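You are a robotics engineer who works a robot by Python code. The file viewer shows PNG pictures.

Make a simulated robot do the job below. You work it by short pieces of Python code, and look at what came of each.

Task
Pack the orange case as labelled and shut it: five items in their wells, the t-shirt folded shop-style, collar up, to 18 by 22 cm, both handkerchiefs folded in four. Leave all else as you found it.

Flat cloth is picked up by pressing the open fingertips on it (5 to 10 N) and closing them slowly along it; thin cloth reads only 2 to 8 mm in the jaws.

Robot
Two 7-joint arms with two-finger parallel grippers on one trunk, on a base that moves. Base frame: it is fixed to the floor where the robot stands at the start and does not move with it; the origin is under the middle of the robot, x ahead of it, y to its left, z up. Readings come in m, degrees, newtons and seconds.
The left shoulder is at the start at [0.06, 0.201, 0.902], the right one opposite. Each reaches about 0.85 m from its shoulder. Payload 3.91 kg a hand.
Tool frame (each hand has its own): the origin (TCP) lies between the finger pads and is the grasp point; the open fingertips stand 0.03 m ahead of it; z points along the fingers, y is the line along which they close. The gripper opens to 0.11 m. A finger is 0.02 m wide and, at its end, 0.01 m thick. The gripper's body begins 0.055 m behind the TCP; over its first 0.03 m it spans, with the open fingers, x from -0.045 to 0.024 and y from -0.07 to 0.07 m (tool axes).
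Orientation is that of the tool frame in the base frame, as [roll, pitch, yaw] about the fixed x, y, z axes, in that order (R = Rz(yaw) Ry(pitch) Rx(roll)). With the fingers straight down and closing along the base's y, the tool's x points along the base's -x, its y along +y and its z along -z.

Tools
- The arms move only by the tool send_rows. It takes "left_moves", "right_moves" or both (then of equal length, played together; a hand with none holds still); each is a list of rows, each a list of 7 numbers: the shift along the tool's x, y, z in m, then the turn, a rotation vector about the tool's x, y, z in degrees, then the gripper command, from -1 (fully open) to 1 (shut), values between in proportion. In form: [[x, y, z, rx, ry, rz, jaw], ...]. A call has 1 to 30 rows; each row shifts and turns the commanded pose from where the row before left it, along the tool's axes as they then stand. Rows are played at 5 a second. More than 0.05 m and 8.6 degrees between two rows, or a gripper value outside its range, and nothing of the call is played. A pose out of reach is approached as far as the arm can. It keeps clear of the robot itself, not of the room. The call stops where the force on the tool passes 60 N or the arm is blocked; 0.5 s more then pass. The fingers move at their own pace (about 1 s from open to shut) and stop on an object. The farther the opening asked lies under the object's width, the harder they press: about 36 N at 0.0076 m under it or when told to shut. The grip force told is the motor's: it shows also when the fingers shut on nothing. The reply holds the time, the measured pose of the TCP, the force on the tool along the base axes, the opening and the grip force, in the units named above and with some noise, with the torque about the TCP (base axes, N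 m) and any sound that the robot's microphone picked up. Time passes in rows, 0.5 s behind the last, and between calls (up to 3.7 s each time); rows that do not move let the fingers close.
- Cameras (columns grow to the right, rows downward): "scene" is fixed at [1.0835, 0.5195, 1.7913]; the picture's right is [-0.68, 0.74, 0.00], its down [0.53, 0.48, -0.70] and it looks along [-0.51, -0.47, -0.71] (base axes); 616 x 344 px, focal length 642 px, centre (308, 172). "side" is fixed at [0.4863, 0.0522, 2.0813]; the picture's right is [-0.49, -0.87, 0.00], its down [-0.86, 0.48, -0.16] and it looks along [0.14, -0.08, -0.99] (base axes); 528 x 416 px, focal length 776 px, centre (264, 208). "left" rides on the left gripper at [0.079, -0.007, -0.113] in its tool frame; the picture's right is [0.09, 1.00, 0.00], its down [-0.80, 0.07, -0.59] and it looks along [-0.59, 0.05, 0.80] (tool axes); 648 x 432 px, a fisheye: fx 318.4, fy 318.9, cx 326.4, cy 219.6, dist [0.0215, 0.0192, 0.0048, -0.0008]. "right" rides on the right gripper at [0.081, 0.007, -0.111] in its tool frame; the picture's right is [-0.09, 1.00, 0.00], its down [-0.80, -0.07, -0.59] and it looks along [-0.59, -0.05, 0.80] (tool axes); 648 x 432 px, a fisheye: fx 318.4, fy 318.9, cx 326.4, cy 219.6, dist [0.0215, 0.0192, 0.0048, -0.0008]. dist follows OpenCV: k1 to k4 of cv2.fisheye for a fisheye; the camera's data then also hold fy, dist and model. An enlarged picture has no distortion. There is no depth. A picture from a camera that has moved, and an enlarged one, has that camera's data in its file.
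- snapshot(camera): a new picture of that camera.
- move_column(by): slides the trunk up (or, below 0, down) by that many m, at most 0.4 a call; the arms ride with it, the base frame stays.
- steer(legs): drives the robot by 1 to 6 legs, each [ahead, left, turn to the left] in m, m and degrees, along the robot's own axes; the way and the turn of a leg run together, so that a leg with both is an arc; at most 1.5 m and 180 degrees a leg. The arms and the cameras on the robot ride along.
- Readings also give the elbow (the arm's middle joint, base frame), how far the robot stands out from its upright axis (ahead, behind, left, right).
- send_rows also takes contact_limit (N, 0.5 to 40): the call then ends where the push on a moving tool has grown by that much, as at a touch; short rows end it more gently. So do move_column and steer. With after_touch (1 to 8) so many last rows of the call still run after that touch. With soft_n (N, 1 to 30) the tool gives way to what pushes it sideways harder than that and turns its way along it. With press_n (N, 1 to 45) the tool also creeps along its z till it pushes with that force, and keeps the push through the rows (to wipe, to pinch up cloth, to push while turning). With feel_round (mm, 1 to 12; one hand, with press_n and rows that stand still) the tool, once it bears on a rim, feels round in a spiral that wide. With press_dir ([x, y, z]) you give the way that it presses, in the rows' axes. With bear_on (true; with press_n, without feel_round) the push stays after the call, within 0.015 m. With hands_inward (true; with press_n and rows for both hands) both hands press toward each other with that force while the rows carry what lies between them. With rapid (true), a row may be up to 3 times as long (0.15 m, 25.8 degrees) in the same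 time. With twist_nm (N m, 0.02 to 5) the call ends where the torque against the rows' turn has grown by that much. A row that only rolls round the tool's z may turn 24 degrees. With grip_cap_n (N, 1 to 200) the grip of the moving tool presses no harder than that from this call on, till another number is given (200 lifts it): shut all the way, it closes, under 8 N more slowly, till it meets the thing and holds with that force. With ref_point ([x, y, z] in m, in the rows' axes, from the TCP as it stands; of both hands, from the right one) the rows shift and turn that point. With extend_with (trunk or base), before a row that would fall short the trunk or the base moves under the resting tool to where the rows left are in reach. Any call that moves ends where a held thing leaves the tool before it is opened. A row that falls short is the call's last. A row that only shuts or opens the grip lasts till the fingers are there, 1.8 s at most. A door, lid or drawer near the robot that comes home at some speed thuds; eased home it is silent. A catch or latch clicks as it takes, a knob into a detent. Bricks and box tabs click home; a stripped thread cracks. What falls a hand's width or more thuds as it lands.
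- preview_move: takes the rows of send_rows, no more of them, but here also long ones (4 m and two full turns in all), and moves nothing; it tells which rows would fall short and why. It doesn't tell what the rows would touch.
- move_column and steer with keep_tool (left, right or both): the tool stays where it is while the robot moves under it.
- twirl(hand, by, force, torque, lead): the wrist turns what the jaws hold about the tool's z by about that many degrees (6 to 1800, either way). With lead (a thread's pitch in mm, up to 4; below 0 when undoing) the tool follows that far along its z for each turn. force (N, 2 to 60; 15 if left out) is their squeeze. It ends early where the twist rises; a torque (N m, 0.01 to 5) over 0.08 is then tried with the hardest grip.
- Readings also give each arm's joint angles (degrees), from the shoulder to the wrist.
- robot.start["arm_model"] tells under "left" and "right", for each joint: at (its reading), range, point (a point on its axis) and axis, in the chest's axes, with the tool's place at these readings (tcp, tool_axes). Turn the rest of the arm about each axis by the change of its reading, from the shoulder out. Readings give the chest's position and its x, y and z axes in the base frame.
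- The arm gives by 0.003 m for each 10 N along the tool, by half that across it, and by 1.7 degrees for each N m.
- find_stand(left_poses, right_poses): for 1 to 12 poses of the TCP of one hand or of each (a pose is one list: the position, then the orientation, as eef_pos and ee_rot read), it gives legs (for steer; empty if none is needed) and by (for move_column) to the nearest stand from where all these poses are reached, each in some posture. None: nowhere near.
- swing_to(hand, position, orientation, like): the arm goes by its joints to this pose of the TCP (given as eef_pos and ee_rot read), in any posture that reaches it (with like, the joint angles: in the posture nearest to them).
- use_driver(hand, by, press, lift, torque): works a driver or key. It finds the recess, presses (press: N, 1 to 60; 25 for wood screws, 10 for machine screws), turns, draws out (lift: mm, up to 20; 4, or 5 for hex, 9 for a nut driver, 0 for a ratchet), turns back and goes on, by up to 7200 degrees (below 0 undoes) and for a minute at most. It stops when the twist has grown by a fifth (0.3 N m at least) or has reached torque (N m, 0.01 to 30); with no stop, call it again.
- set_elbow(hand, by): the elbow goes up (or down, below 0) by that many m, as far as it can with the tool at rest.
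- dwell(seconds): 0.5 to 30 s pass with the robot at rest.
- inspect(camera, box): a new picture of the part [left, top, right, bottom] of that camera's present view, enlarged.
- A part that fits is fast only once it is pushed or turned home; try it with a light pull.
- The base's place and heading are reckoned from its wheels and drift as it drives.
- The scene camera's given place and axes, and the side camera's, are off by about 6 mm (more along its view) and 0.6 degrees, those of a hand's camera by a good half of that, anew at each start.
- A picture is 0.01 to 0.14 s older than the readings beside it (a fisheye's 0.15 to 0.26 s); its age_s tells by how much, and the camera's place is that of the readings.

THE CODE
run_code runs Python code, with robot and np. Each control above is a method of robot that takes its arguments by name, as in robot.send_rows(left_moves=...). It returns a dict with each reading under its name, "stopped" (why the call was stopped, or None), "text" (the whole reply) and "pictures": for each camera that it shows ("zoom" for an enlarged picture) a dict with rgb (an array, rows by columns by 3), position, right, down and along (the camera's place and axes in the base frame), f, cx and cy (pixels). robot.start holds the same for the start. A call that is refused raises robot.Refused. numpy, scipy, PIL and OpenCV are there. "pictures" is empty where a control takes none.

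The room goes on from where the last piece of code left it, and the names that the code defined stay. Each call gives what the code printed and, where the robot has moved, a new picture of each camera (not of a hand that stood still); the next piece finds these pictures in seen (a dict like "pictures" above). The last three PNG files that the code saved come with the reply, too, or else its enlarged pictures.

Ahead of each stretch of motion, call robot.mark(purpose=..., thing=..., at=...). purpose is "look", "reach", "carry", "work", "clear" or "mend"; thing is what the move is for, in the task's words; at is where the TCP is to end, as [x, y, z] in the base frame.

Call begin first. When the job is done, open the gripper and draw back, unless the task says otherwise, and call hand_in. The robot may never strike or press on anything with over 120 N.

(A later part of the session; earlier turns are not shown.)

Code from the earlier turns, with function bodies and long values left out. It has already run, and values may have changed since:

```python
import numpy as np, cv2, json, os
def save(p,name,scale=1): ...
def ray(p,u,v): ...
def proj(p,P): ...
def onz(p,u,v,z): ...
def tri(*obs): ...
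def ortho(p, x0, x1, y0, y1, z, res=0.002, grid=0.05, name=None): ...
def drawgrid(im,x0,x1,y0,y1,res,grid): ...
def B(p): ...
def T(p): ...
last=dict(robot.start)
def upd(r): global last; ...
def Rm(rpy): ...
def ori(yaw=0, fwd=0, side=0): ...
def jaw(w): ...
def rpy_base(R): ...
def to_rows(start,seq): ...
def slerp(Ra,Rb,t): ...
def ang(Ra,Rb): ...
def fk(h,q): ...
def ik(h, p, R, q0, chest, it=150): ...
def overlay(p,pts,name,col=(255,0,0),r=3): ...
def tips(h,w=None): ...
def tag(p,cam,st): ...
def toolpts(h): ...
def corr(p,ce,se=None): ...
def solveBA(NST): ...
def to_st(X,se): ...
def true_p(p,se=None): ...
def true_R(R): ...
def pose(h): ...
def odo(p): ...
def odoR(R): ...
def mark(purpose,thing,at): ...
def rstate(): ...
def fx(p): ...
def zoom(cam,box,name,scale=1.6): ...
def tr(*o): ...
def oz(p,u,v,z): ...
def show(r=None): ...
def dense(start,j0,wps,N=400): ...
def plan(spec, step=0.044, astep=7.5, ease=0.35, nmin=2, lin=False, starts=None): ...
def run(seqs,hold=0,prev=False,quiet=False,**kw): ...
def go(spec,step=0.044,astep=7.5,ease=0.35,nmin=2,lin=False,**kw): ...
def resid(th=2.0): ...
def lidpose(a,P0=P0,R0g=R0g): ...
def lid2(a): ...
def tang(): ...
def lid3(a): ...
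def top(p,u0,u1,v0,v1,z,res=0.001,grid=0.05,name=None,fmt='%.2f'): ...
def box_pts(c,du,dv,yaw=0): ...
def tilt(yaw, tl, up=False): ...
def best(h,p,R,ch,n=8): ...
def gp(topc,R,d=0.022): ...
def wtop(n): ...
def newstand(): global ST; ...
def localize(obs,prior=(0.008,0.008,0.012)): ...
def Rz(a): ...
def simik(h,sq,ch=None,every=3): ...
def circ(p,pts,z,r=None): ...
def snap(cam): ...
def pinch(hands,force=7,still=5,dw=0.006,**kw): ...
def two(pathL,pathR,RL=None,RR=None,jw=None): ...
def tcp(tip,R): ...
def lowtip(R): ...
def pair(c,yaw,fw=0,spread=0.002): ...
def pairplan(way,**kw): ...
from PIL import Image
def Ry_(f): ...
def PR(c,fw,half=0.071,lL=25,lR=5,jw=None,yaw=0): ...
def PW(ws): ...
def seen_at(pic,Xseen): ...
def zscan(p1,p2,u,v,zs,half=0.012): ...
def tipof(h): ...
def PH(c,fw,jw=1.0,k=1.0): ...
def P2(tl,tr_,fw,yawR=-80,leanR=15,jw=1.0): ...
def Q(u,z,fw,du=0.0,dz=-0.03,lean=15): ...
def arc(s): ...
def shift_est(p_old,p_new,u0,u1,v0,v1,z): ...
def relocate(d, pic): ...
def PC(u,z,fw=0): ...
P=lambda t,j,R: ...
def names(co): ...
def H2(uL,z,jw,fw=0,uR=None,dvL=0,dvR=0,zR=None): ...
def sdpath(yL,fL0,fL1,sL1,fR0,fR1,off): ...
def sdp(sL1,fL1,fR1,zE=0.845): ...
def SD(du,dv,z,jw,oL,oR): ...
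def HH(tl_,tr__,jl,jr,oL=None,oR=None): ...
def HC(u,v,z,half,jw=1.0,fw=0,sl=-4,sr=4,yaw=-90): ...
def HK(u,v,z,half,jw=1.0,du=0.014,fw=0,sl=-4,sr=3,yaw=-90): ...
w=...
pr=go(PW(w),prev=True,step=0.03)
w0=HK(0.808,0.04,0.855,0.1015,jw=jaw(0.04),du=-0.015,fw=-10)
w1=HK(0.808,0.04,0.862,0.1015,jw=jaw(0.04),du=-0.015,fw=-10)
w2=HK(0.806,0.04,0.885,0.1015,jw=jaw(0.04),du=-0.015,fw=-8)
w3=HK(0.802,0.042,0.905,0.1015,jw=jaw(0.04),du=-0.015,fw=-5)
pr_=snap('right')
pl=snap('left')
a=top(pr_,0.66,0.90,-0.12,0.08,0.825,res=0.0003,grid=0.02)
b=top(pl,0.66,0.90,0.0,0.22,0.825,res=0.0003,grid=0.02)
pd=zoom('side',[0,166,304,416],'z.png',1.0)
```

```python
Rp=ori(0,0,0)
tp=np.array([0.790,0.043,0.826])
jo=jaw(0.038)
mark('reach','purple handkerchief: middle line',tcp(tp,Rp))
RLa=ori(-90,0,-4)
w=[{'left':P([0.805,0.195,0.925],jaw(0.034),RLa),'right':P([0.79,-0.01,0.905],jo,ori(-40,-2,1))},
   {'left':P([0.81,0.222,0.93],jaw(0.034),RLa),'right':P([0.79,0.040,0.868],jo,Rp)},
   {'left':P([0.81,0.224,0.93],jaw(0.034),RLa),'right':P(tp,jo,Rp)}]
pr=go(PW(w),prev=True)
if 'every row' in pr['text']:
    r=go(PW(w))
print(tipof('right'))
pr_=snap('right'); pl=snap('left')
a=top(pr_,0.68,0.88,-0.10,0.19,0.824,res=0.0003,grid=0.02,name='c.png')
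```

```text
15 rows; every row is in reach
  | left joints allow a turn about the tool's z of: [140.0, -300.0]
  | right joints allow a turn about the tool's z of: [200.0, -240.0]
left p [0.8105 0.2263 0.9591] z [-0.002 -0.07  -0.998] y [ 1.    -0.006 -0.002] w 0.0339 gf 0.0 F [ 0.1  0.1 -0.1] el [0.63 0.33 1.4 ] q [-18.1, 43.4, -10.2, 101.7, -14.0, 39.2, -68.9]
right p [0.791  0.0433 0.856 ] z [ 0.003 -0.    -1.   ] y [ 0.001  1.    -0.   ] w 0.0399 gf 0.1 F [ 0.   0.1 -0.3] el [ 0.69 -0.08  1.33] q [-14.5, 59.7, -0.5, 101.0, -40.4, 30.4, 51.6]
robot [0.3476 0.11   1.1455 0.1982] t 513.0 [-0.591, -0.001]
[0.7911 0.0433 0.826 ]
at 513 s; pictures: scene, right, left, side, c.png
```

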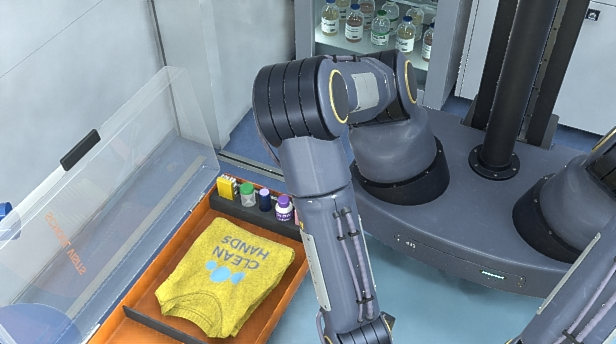

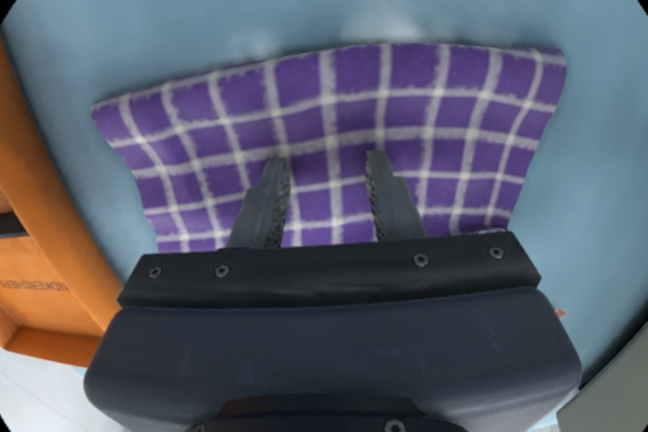

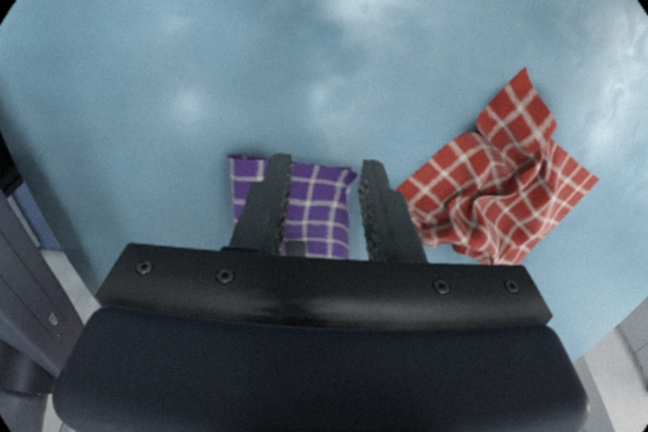

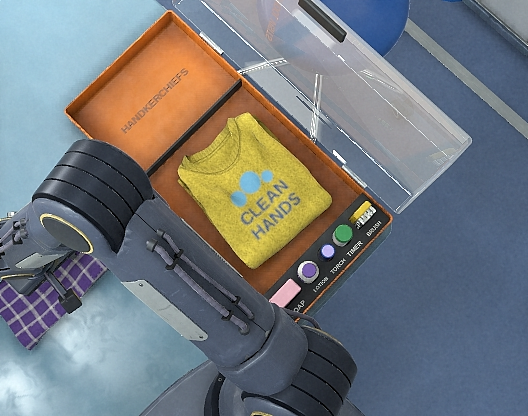

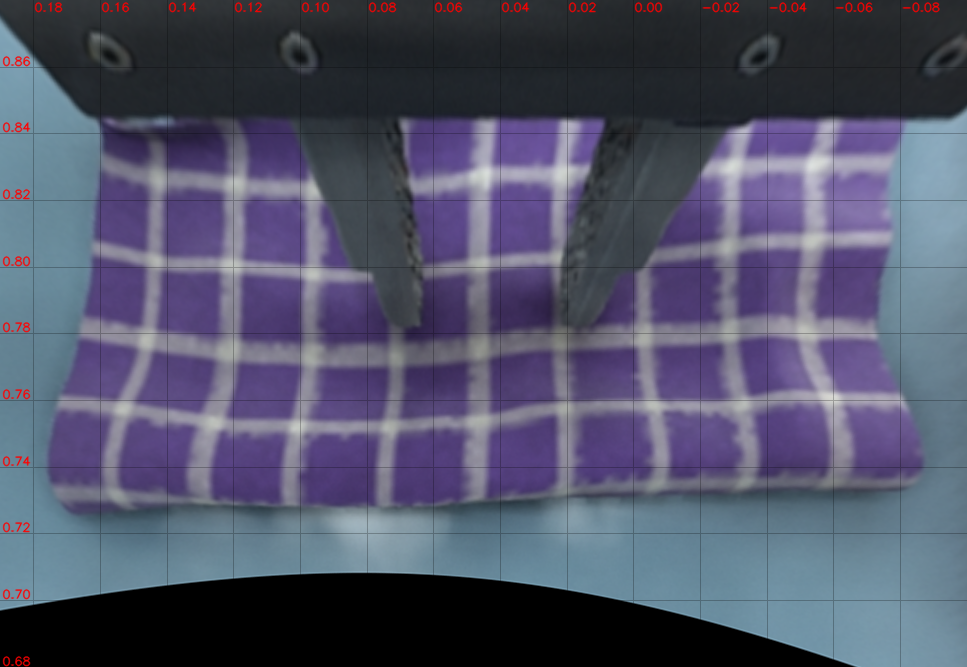

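```python
r=go({'right':[P([0.790,0.0435,0.8228],jo,Rp)]},quiet=True,nmin=1)
r=pinch(['right'],force=7,still=3,dw=0.005)
print(tipof('right'))
pr_=snap('right')
Image.fromarray(pr_['rgb']).resize((972,648),Image.LANCZOS).save('a.png')
wd=last['right_grip_width']
if wd>0.0015:
    mark('work','purple handkerchief: second fold',tcp(np.array([0.80,0.04,0.95]),Rp))
    r=go({'right':[P([0.791,0.043,0.885],1.0,Rp),P([0.795,0.040,0.945],1.0,Rp)]},step=0.025)
    pr_=snap('right'); pl=snap('left')
    Image.fromarray(np.hstack([pl['rgb'],pr_['rgb']])).resize((1944,648)).save('b.png')
```

```text
| right joints allow a turn about the tool's z of: [200.0, -240.0]
left p [0.8103 0.2261 0.9594] z [-0.002 -0.07  -0.998] y [ 1.    -0.006 -0.002] w 0.0339 gf 0.0 F [ 0.2  0.  -0.3] el [0.63 0.33 1.4 ] q [-18.1, 43.4, -10.2, 101.7, -14.0, 39.2, -68.9]
right p [0.7899 0.0437 0.8512] z [ 0.005 -0.002 -1.   ] y [ 0.002  1.    -0.002] w 0.0021 gf 35.6 F [0.7 0.7 6.5] el [ 0.69 -0.08  1.33] q [-14.9, 60.5, -1.0, 101.0, -40.5, 29.6, 52.0]
robot [0.3472 0.1103 1.1455 0.2037] t 518.3 [-0.591, -0.001]
[0.7901 0.0437 0.8212]
  | right joints allow a turn about the tool's z of: [200.0, -240.0]
left p [0.8105 0.2257 0.9588] z [-0.002 -0.07  -0.998] y [ 1.    -0.006 -0.002] w 0.0339 gf 0.0 F [-0.1 -0.1  0. ] el [0.63 0.33 1.4 ] q [-18.1, 43.5, -10.2, 101.7, -14.0, 39.1, -68.9]
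right p [0.7952 0.0397 0.9718] z [-0.009  0.    -1.   ] y [ 0.004  1.    -0.   ] w 0.0021 gf 35.9 F [ 0.1 -0.  -0.8] el [ 0.63 -0.12  1.39] q [-14.5, 44.1, 5.9, 101.6, -32.4, 46.5, 44.5]
robot [0.3475 0.11   1.1455 0.1982] t 520.3 [-0.59, 0.0]
at 520 s; pictures: scene, right, side, a.png, b.png
```

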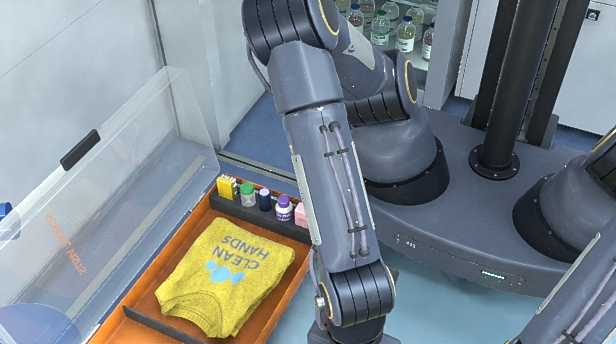

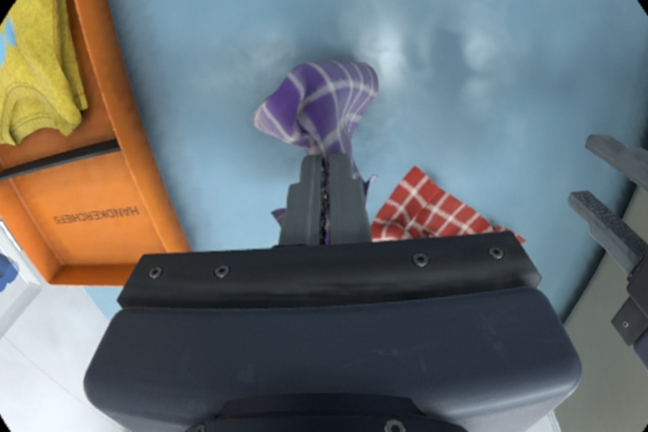

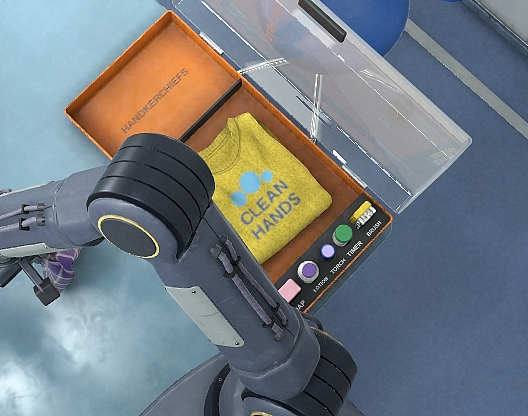

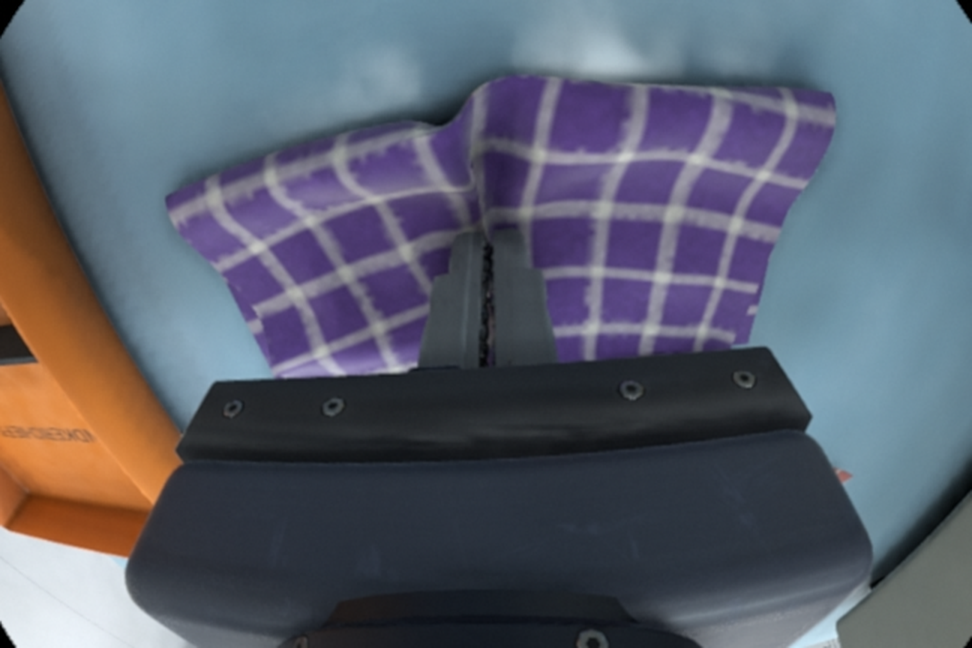

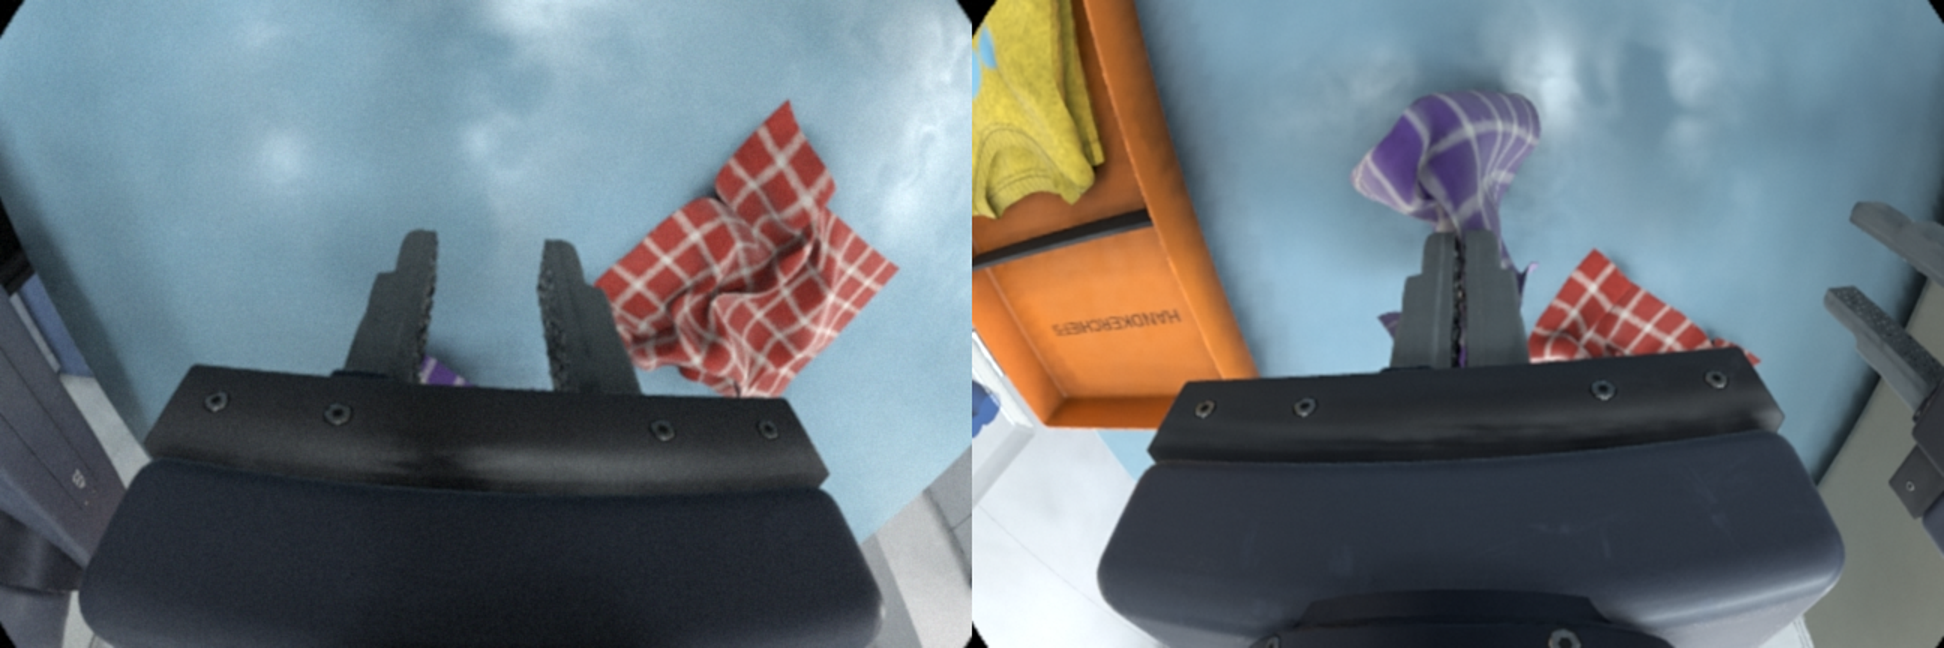

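```python
z1=zoom('right',[230,40,420,260],'a.png',1.3)
z2=zoom('side',[10,225,110,315],'b.png',2)
```

```text
at 522 s; pictures: a.png, b.png
```

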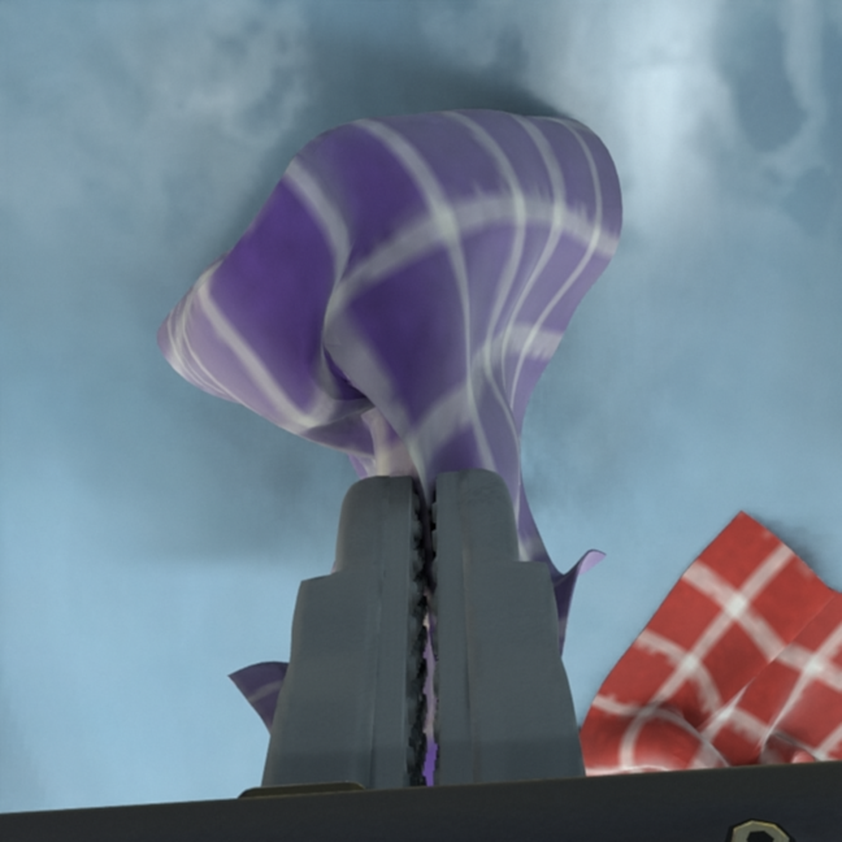

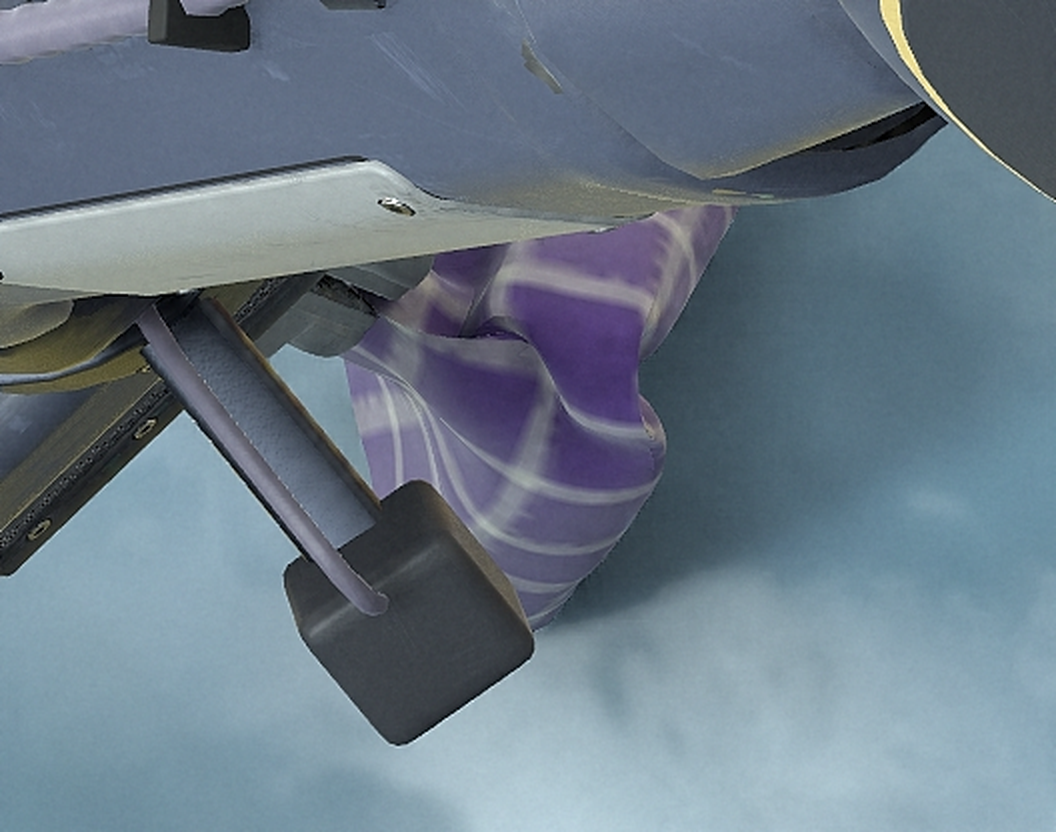

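```python
mark('carry','purple handkerchief to its bay',tcp(np.array([0.877,-0.335,0.85]),ori(0,0,4)))
sp={'right':[P([0.855,-0.05,0.972],1.0,ori(0,0,12)),P([0.877,-0.15,0.965],1.0,ori(0,0,24)),P([0.877,-0.215,0.925],1.0,ori(0,0,24)),P([0.877,-0.28,0.875],1.0,ori(0,0,14)),P([0.877,-0.325,0.853],1.0,ori(0,0,5))]}
pr=go(sp,prev=True,step=0.03)
if 'every row' in pr['text']:
    r=go(sp,step=0.03)
print(tipof('right'))
pr_=snap('right')
Image.fromarray(pr_['rgb']).resize((1296,864),Image.LANCZOS).save('a.png')
top(pr_,0.78,0.97,-0.39,-0.12,0.833,res=0.0003,grid=0.02,name='c.png')
z2=zoom('side',[60,10,250,190],'b.png',2)
```

```text
16 rows; every row is in reach
  | right joints allow a turn about the tool's z of: [230.0, -170.0]
left p [0.8105 0.2248 0.9588] z [-0.002 -0.068 -0.998] y [ 1.    -0.006 -0.002] w 0.0339 gf 0.1 F [ 0.  -0.2 -0.2] el [0.63 0.33 1.4 ] q [-18.1, 43.5, -10.2, 101.7, -14.0, 39.0, -68.9]
right p [ 0.8795 -0.3278  0.8835] z [ 0.003  0.085 -0.996] y [-0.007  0.996  0.085] w 0.0021 gf 35.8 F [ 0.2  0.6 -0.1] el [ 0.63 -0.3   1.28] q [33.4, 54.0, 8.6, 68.5, -25.4, 52.9, -14.4]
robot [0.3477 0.1089 1.146  0.1982] t 525.7 [-0.59, 0.0]
[ 0.8796 -0.3252  0.8536]
at 526 s; pictures: scene, right, side, a.png, c.png, b.png
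```

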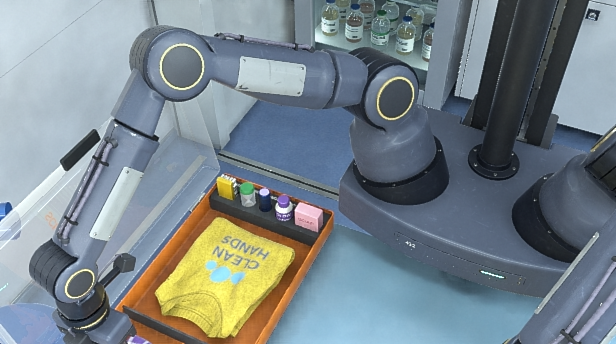

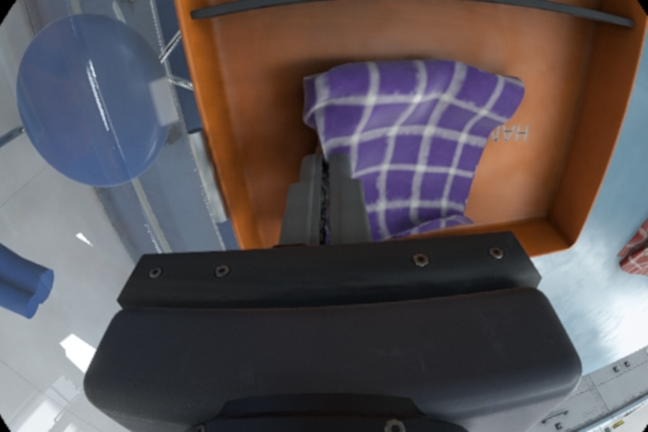

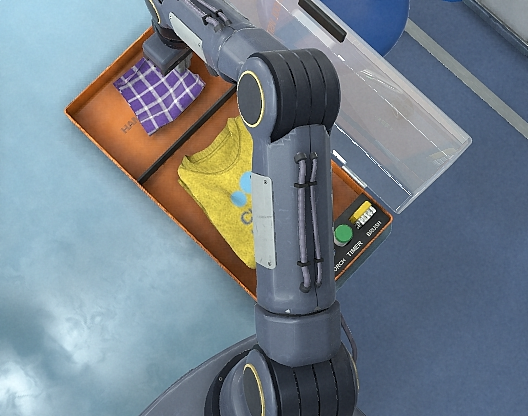

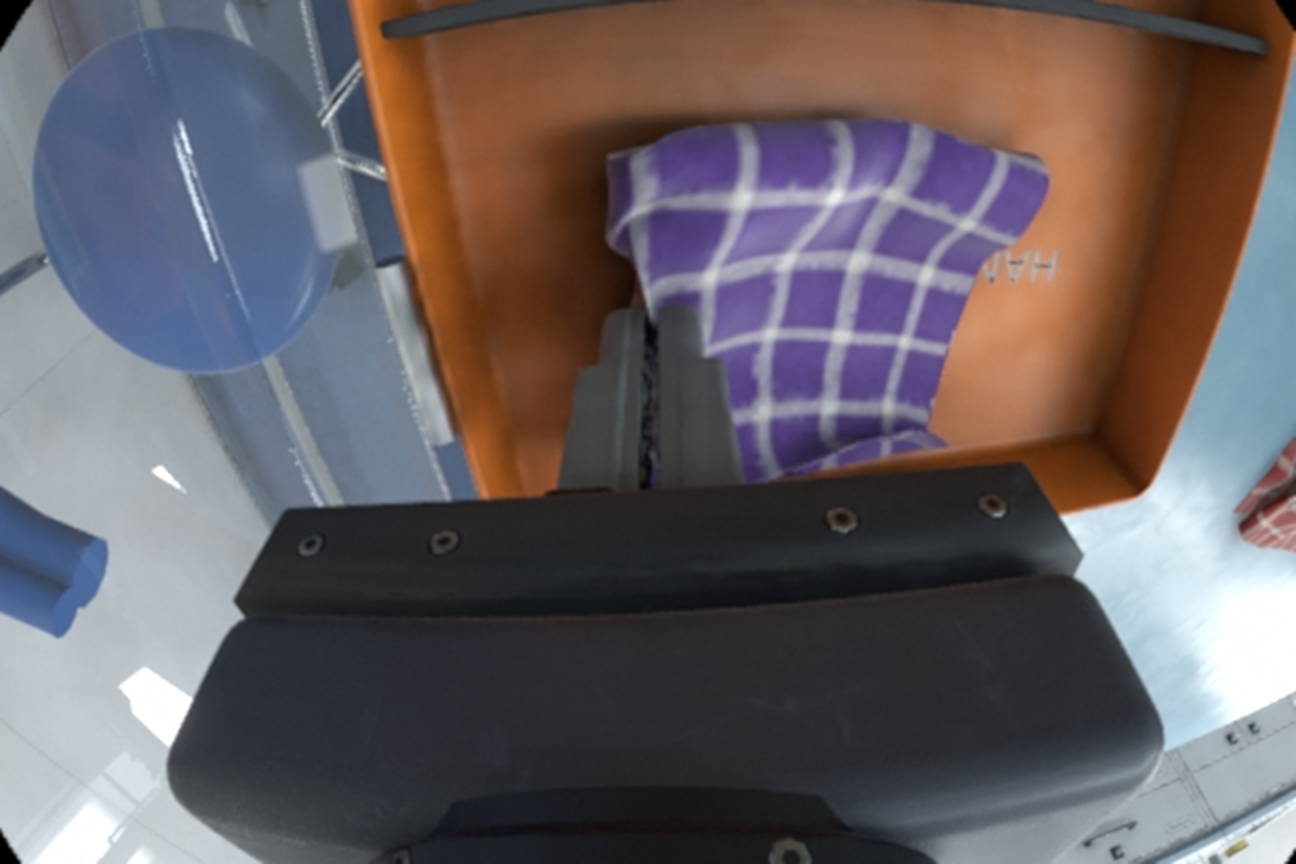

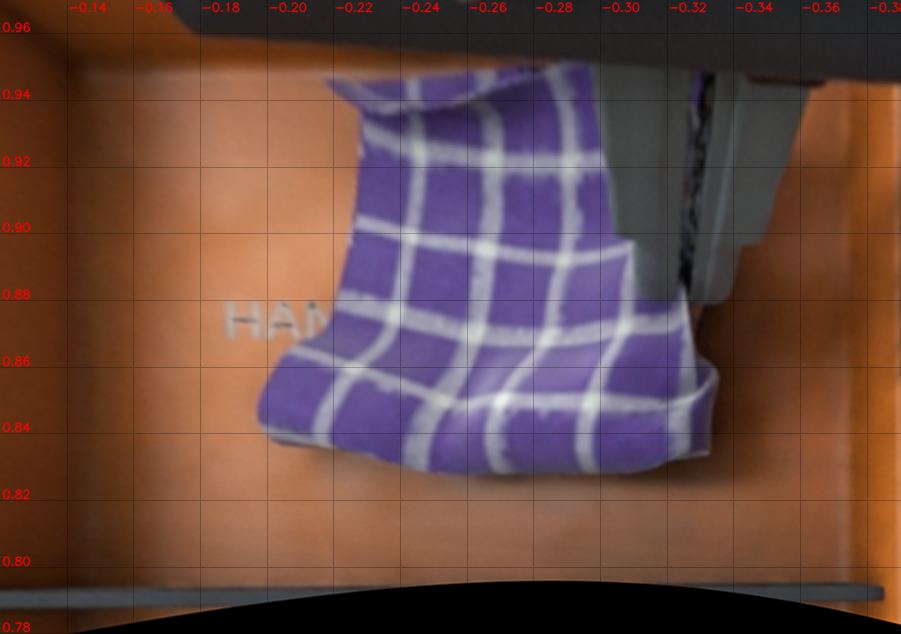

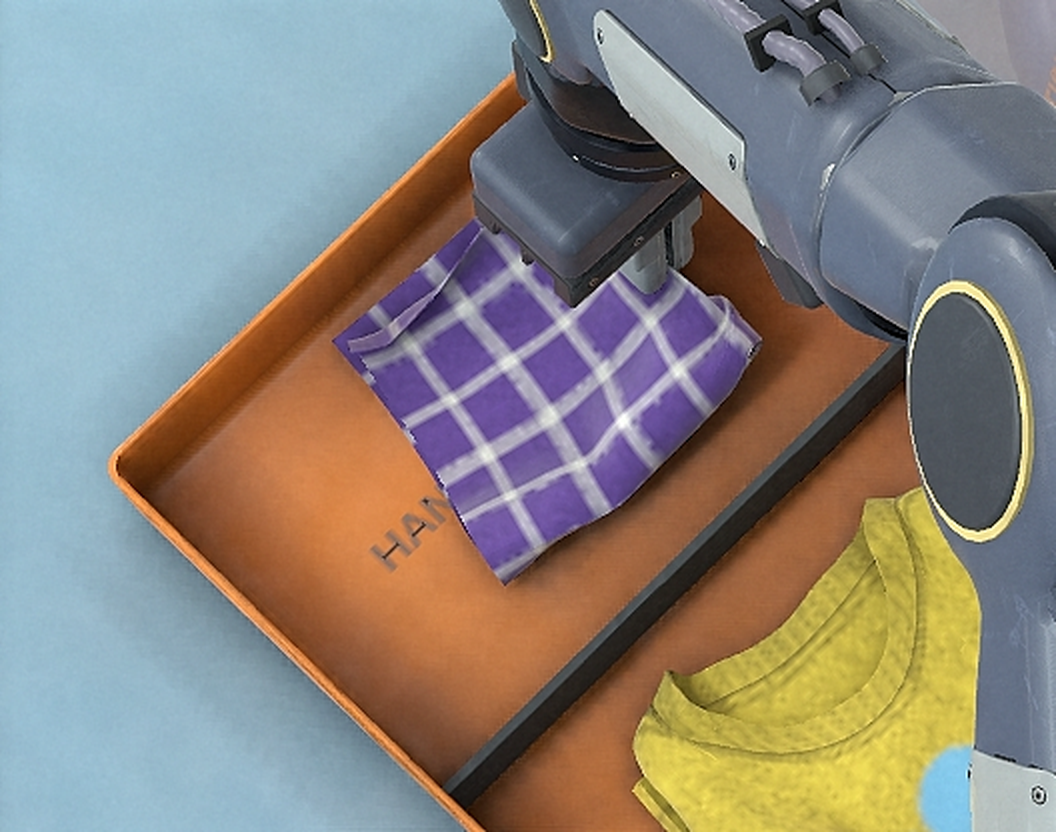

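```python
Rq=ori(0,0,1)
mark('carry','purple handkerchief to its bay',tcp(np.array([0.873,-0.338,0.848]),Rq))
ws=[P([0.876,-0.332,0.850],1.0,ori(0,0,3)),P([0.873,-0.338,0.848],1.0,Rq)]
r=run({'right':ws},quiet=True)
mark('clear','purple handkerchief',tcp(np.array([0.873,-0.325,0.91]),Rq))
ws=[P([0.873,-0.338,0.849],jaw(0.02),Rq)]*2+[P([0.873,-0.338,0.853],jaw(0.022),Rq),P([0.873,-0.338,0.868],jaw(0.024),Rq),P([0.873,-0.335,0.89],jaw(0.026),Rq),P([0.873,-0.32,0.915],jaw(0.03),Rq)]
r=run({'right':ws})
pr_=snap('right')
Image.fromarray(pr_['rgb']).resize((1296,864),Image.LANCZOS).save('a.png')
z2=zoom('side',[60,10,250,190],'b.png',2)
pl=snap('left')
top(pl,0.82,1.16,0.0,0.34,0.824,res=0.0004,grid=0.02,name='c.png')
```

```text
| right joints allow a turn about the tool's z of: [230.0, -180.0]
left p [0.8105 0.225  0.9587] z [-0.002 -0.068 -0.998] y [ 1.    -0.006 -0.002] w 0.0339 gf 0.0 F [-0.1  0.  -0.2] el [0.63 0.33 1.4 ] q [-18.1, 43.5, -10.2, 101.7, -14.0, 39.1, -68.9]
right p [ 0.8729 -0.3203  0.945 ] z [ 0.     0.019 -1.   ] y [0.001 1.    0.019] w 0.0301 gf 0.0 F [ 0.1 -0.  -0.8] el [ 0.61 -0.28  1.33] q [29.9, 45.5, 8.2, 74.0, -28.2, 55.8, -9.3]
robot [0.3475 0.109  1.1458 0.1982] t 528.4 [-0.59, 0.0]
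at 528 s; pictures: scene, right, side, a.png, b.png, c.png
```

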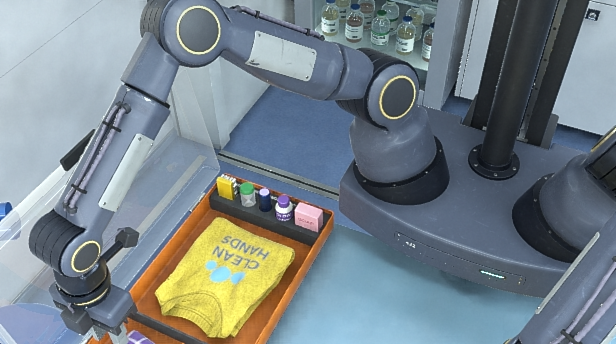

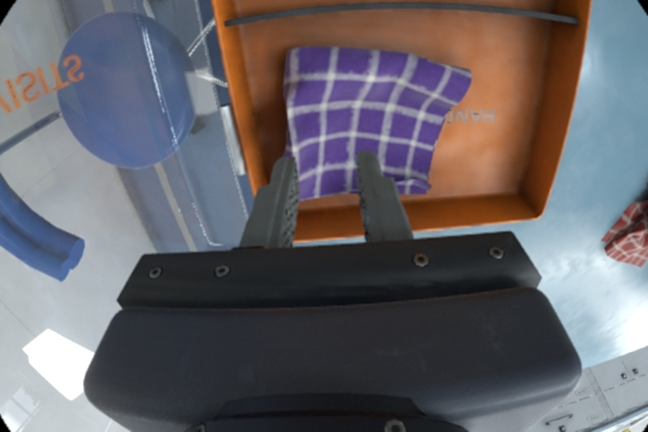

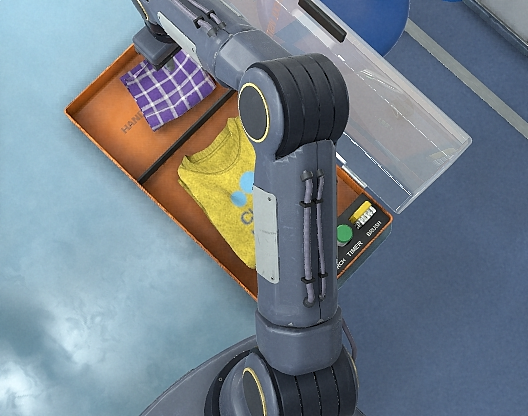

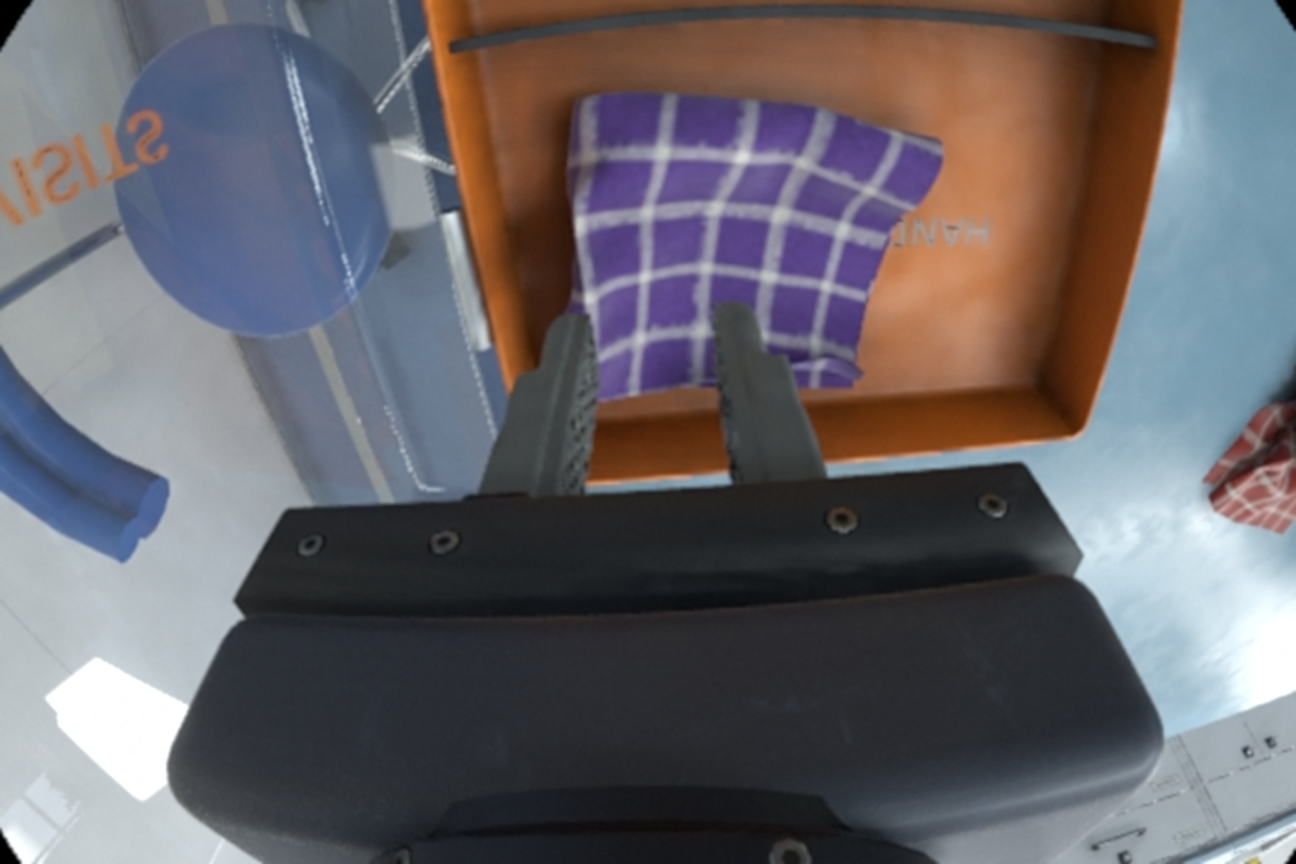

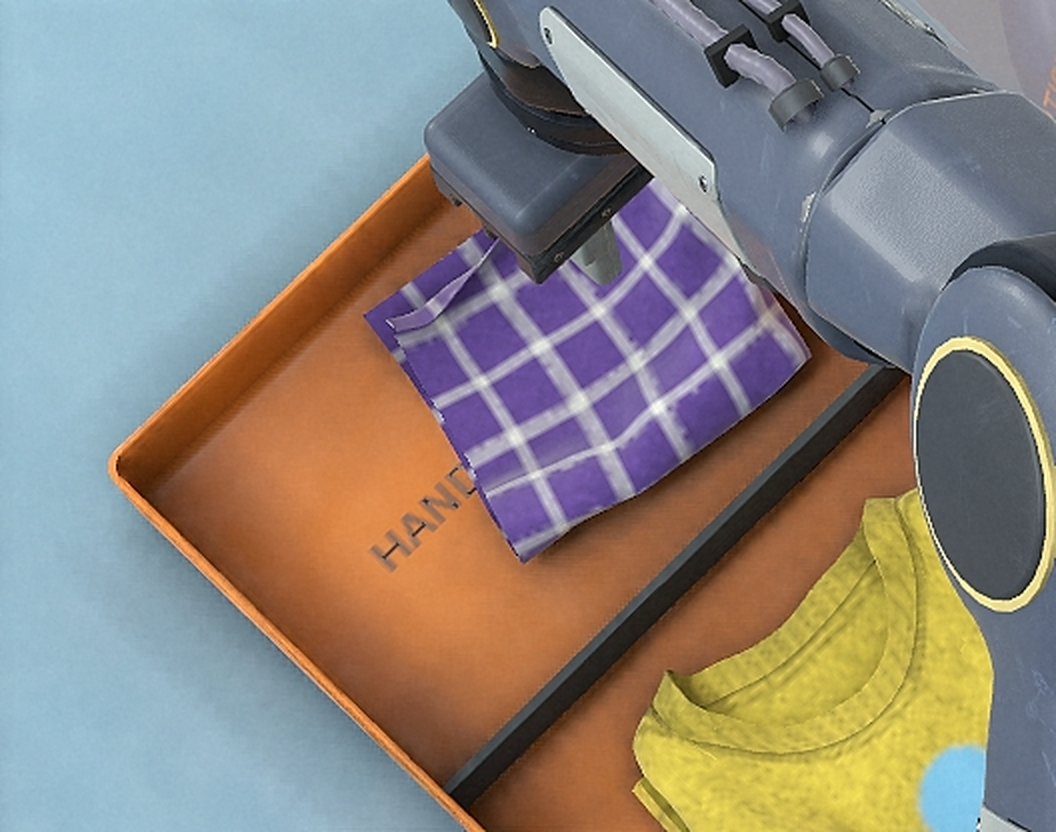

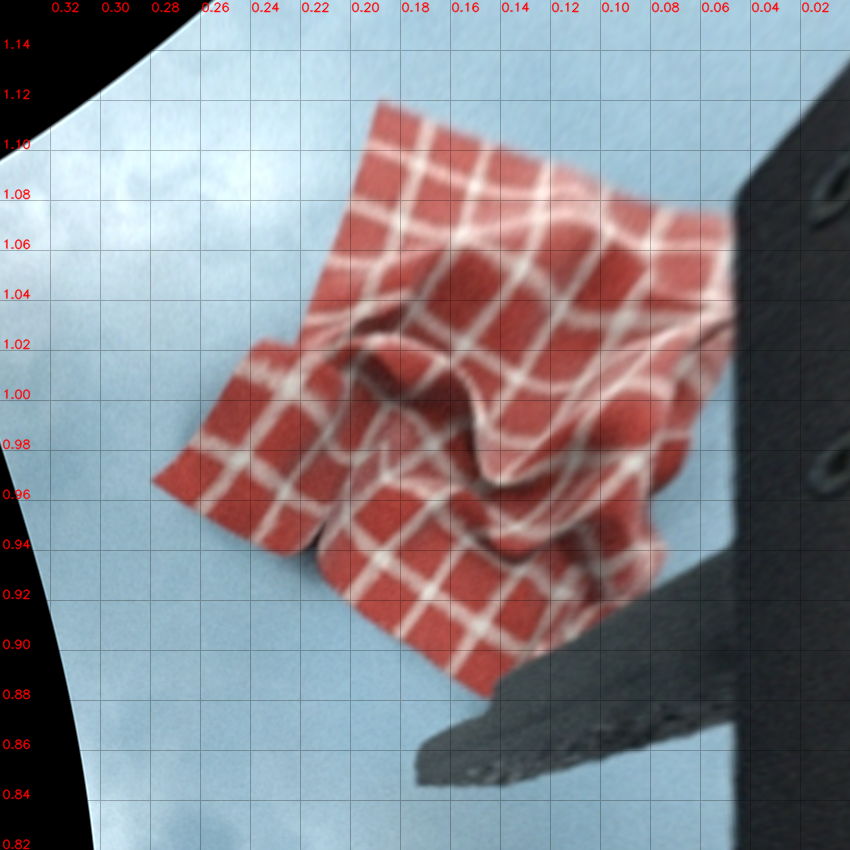

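```python
jo=jaw(0.033)
Rp=ori(-120,0,0)
mark('reach','red handkerchief: near right corner',tcp(np.array([0.882,0.122,0.86]),Rp))
RLa=ori(-95,0,-6)
w=[{'left':P([0.77,0.232,0.93],jo,RLa),'right':P([0.87,-0.13,0.935],jo,ori(-55,0,2))},
   {'left':P([0.715,0.24,0.93],jo,RLa),'right':P([0.875,0.08,0.905],jo,ori(-112,0,1))},
   {'left':P([0.71,0.24,0.93],jo,RLa),'right':P([0.880,0.120,0.865],jo,Rp)}]
pr=go(PW(w),prev=True)
if 'every row' in pr['text']:
    r=go(PW(w))
pr_=snap('right'); pl=snap('left')
a=top(pr_,0.83,0.95,0.06,0.18,0.825,res=0.00015,grid=0.01,name='c.png')
Image.fromarray(np.hstack([pl['rgb'],pr_['rgb']])).resize((1944,648)).save('b.png')
pd=zoom('side',[60,10,250,190],'z.png',1.0)
top(pd,0.78,0.97,-0.39,-0.12,0.836,res=0.0003,grid=0.02,name='a.png')
```

```text
18 rows; every row is in reach
  | left joints allow a turn about the tool's z of: [140.0, -310.0]
  | right joints allow a turn about the tool's z of: [60.0, -350.0]
left p [0.7089 0.2438 0.9604] z [-0.001 -0.108 -0.994] y [ 0.996 -0.085  0.009] w 0.0339 gf 0.0 F [ 0.2  0.2 -0.1] el [0.58 0.36 1.43] q [-18.4, 32.4, -10.5, 123.9, -17.7, 27.4, -69.8]
right p [0.88   0.119  0.8951] z [-0.003 -0.005 -1.   ] y [ 0.867 -0.497  0.   ] w 0.0329 gf 0.0 F [ 0.4  0.2 -0.3] el [0.67 0.03 1.32] q [-32.6, 69.2, -20.0, 74.0, 0.3, 46.4, 143.7]
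robot [0.3473 0.1105 1.1458 0.1982] t 533.1 [-0.59, 0.0]
at 533 s; pictures: scene, right, left, side, b.png, z.png, a.png
```

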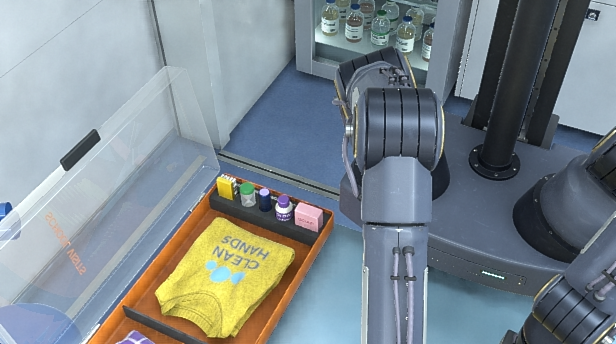

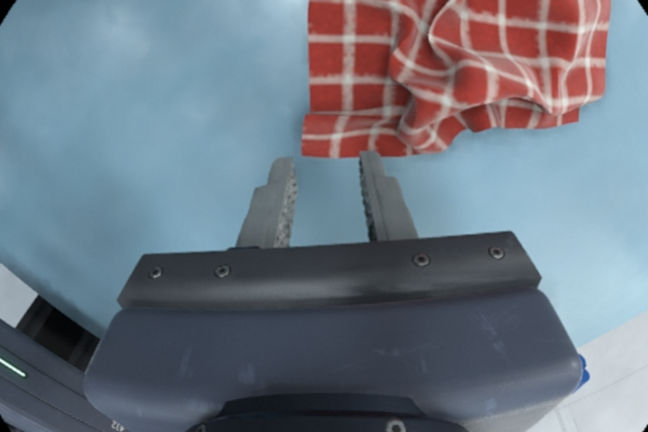

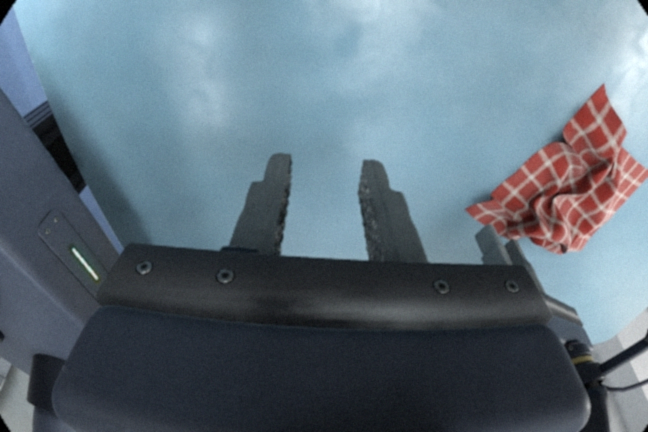

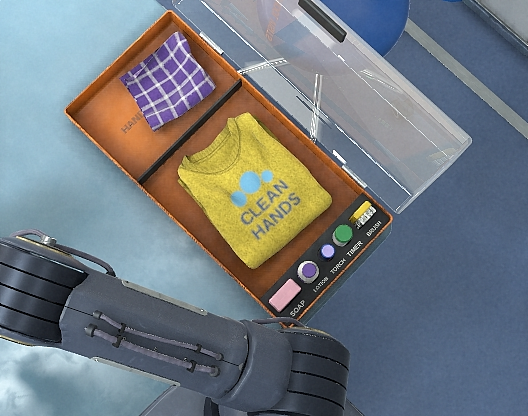

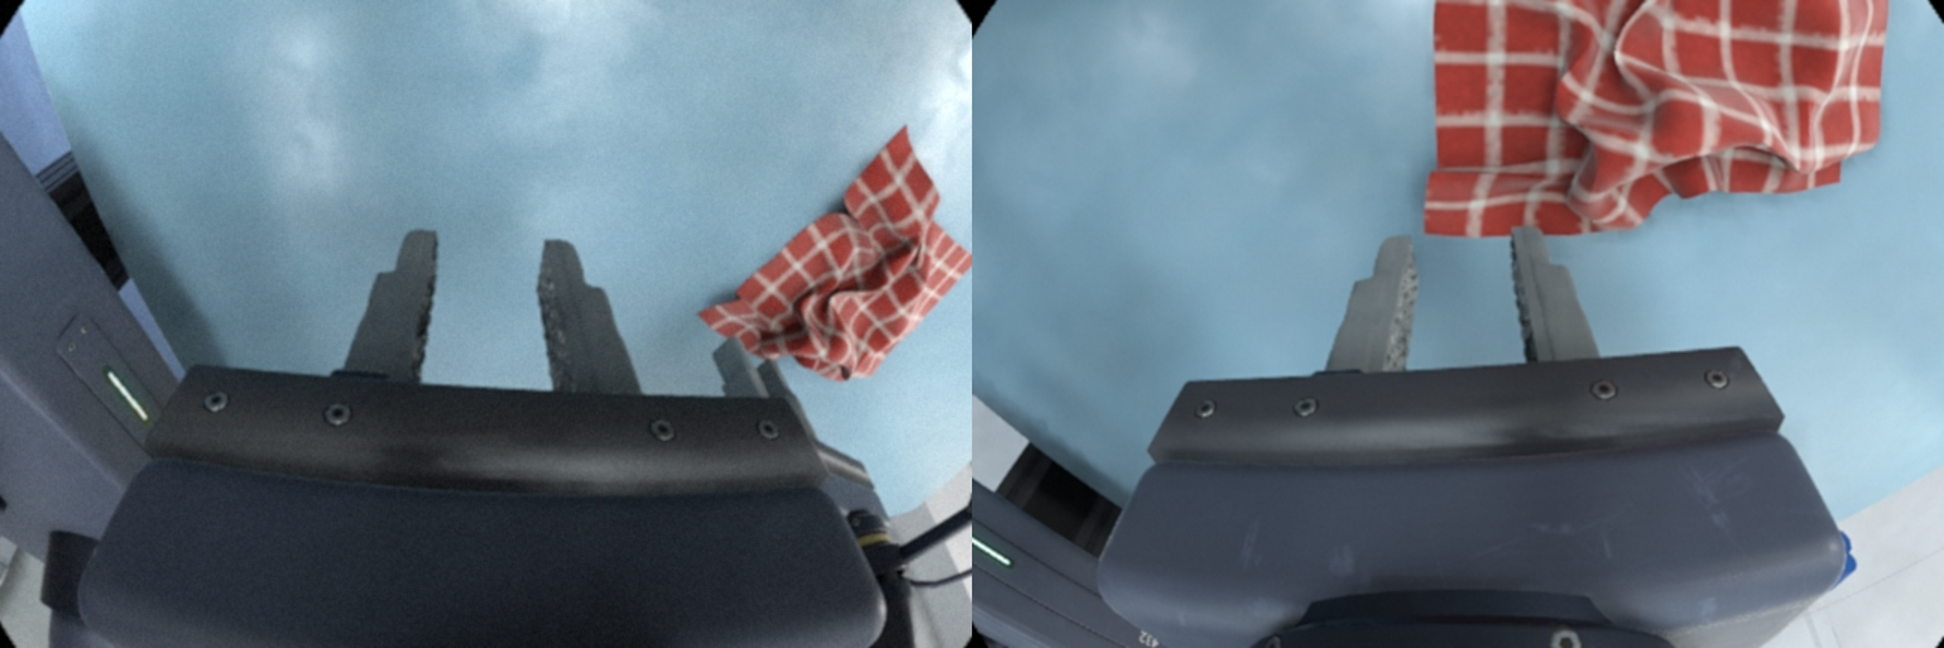

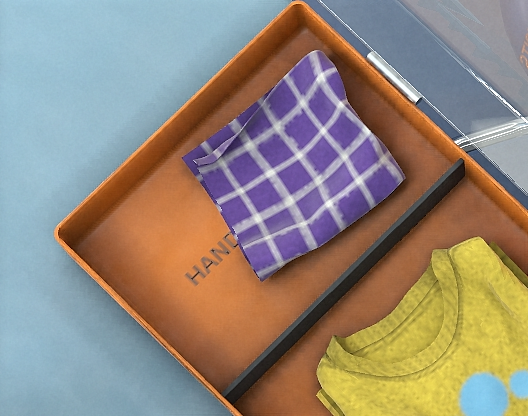

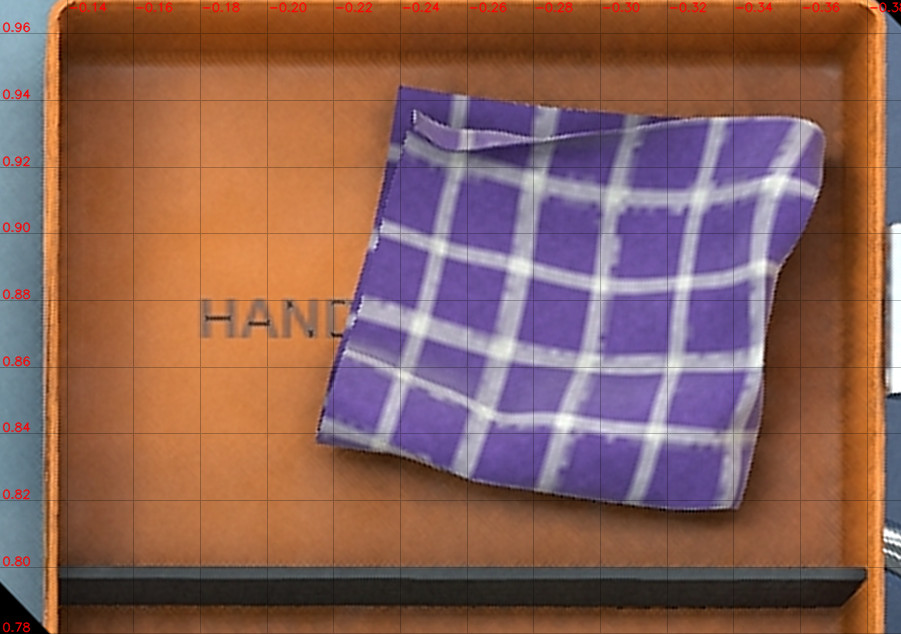

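```python
pd=zoom('side',[160,90,360,290],'z.png',1.0)
im=top(pd,0.50,0.80,-0.39,-0.11,0.843,res=0.0004,grid=0)  if False else top(pd,0.50,0.80,-0.39,-0.11,0.843,res=0.0004,grid=0.02,name='a.png')
hsv=cv2.cvtColor(im,cv2.COLOR_RGB2HSV)
m=((hsv[...,0]>22)&(hsv[...,0]<34)&(hsv[...,1]>120)).astype(np.uint8)
m=cv2.morphologyEx(m,cv2.MORPH_CLOSE,np.ones((5,5),np.uint8))
cs,_=cv2.findContours(m,cv2.RETR_EXTERNAL,cv2.CHAIN_APPROX_NONE)
c=max(cs,key=cv2.contourArea); rect=cv2.minAreaRect(c)
print('min rect',np.array(rect[1])*0.0004,rect[2],'bbox',np.array(cv2.boundingRect(c)[2:])*0.0004,'area',cv2.contourArea(c)*0.0004**2)
a=top(pr_,0.83,0.95,0.06,0.18,0.825,res=0.00015,grid=0.01,name='c.png')
```

```text
min rect [0.1773 0.2177] 4.714754104614258 bbox [0.1864 0.226 ] area 0.03512744
at 533 s; pictures: z.png, a.png, c.png
```

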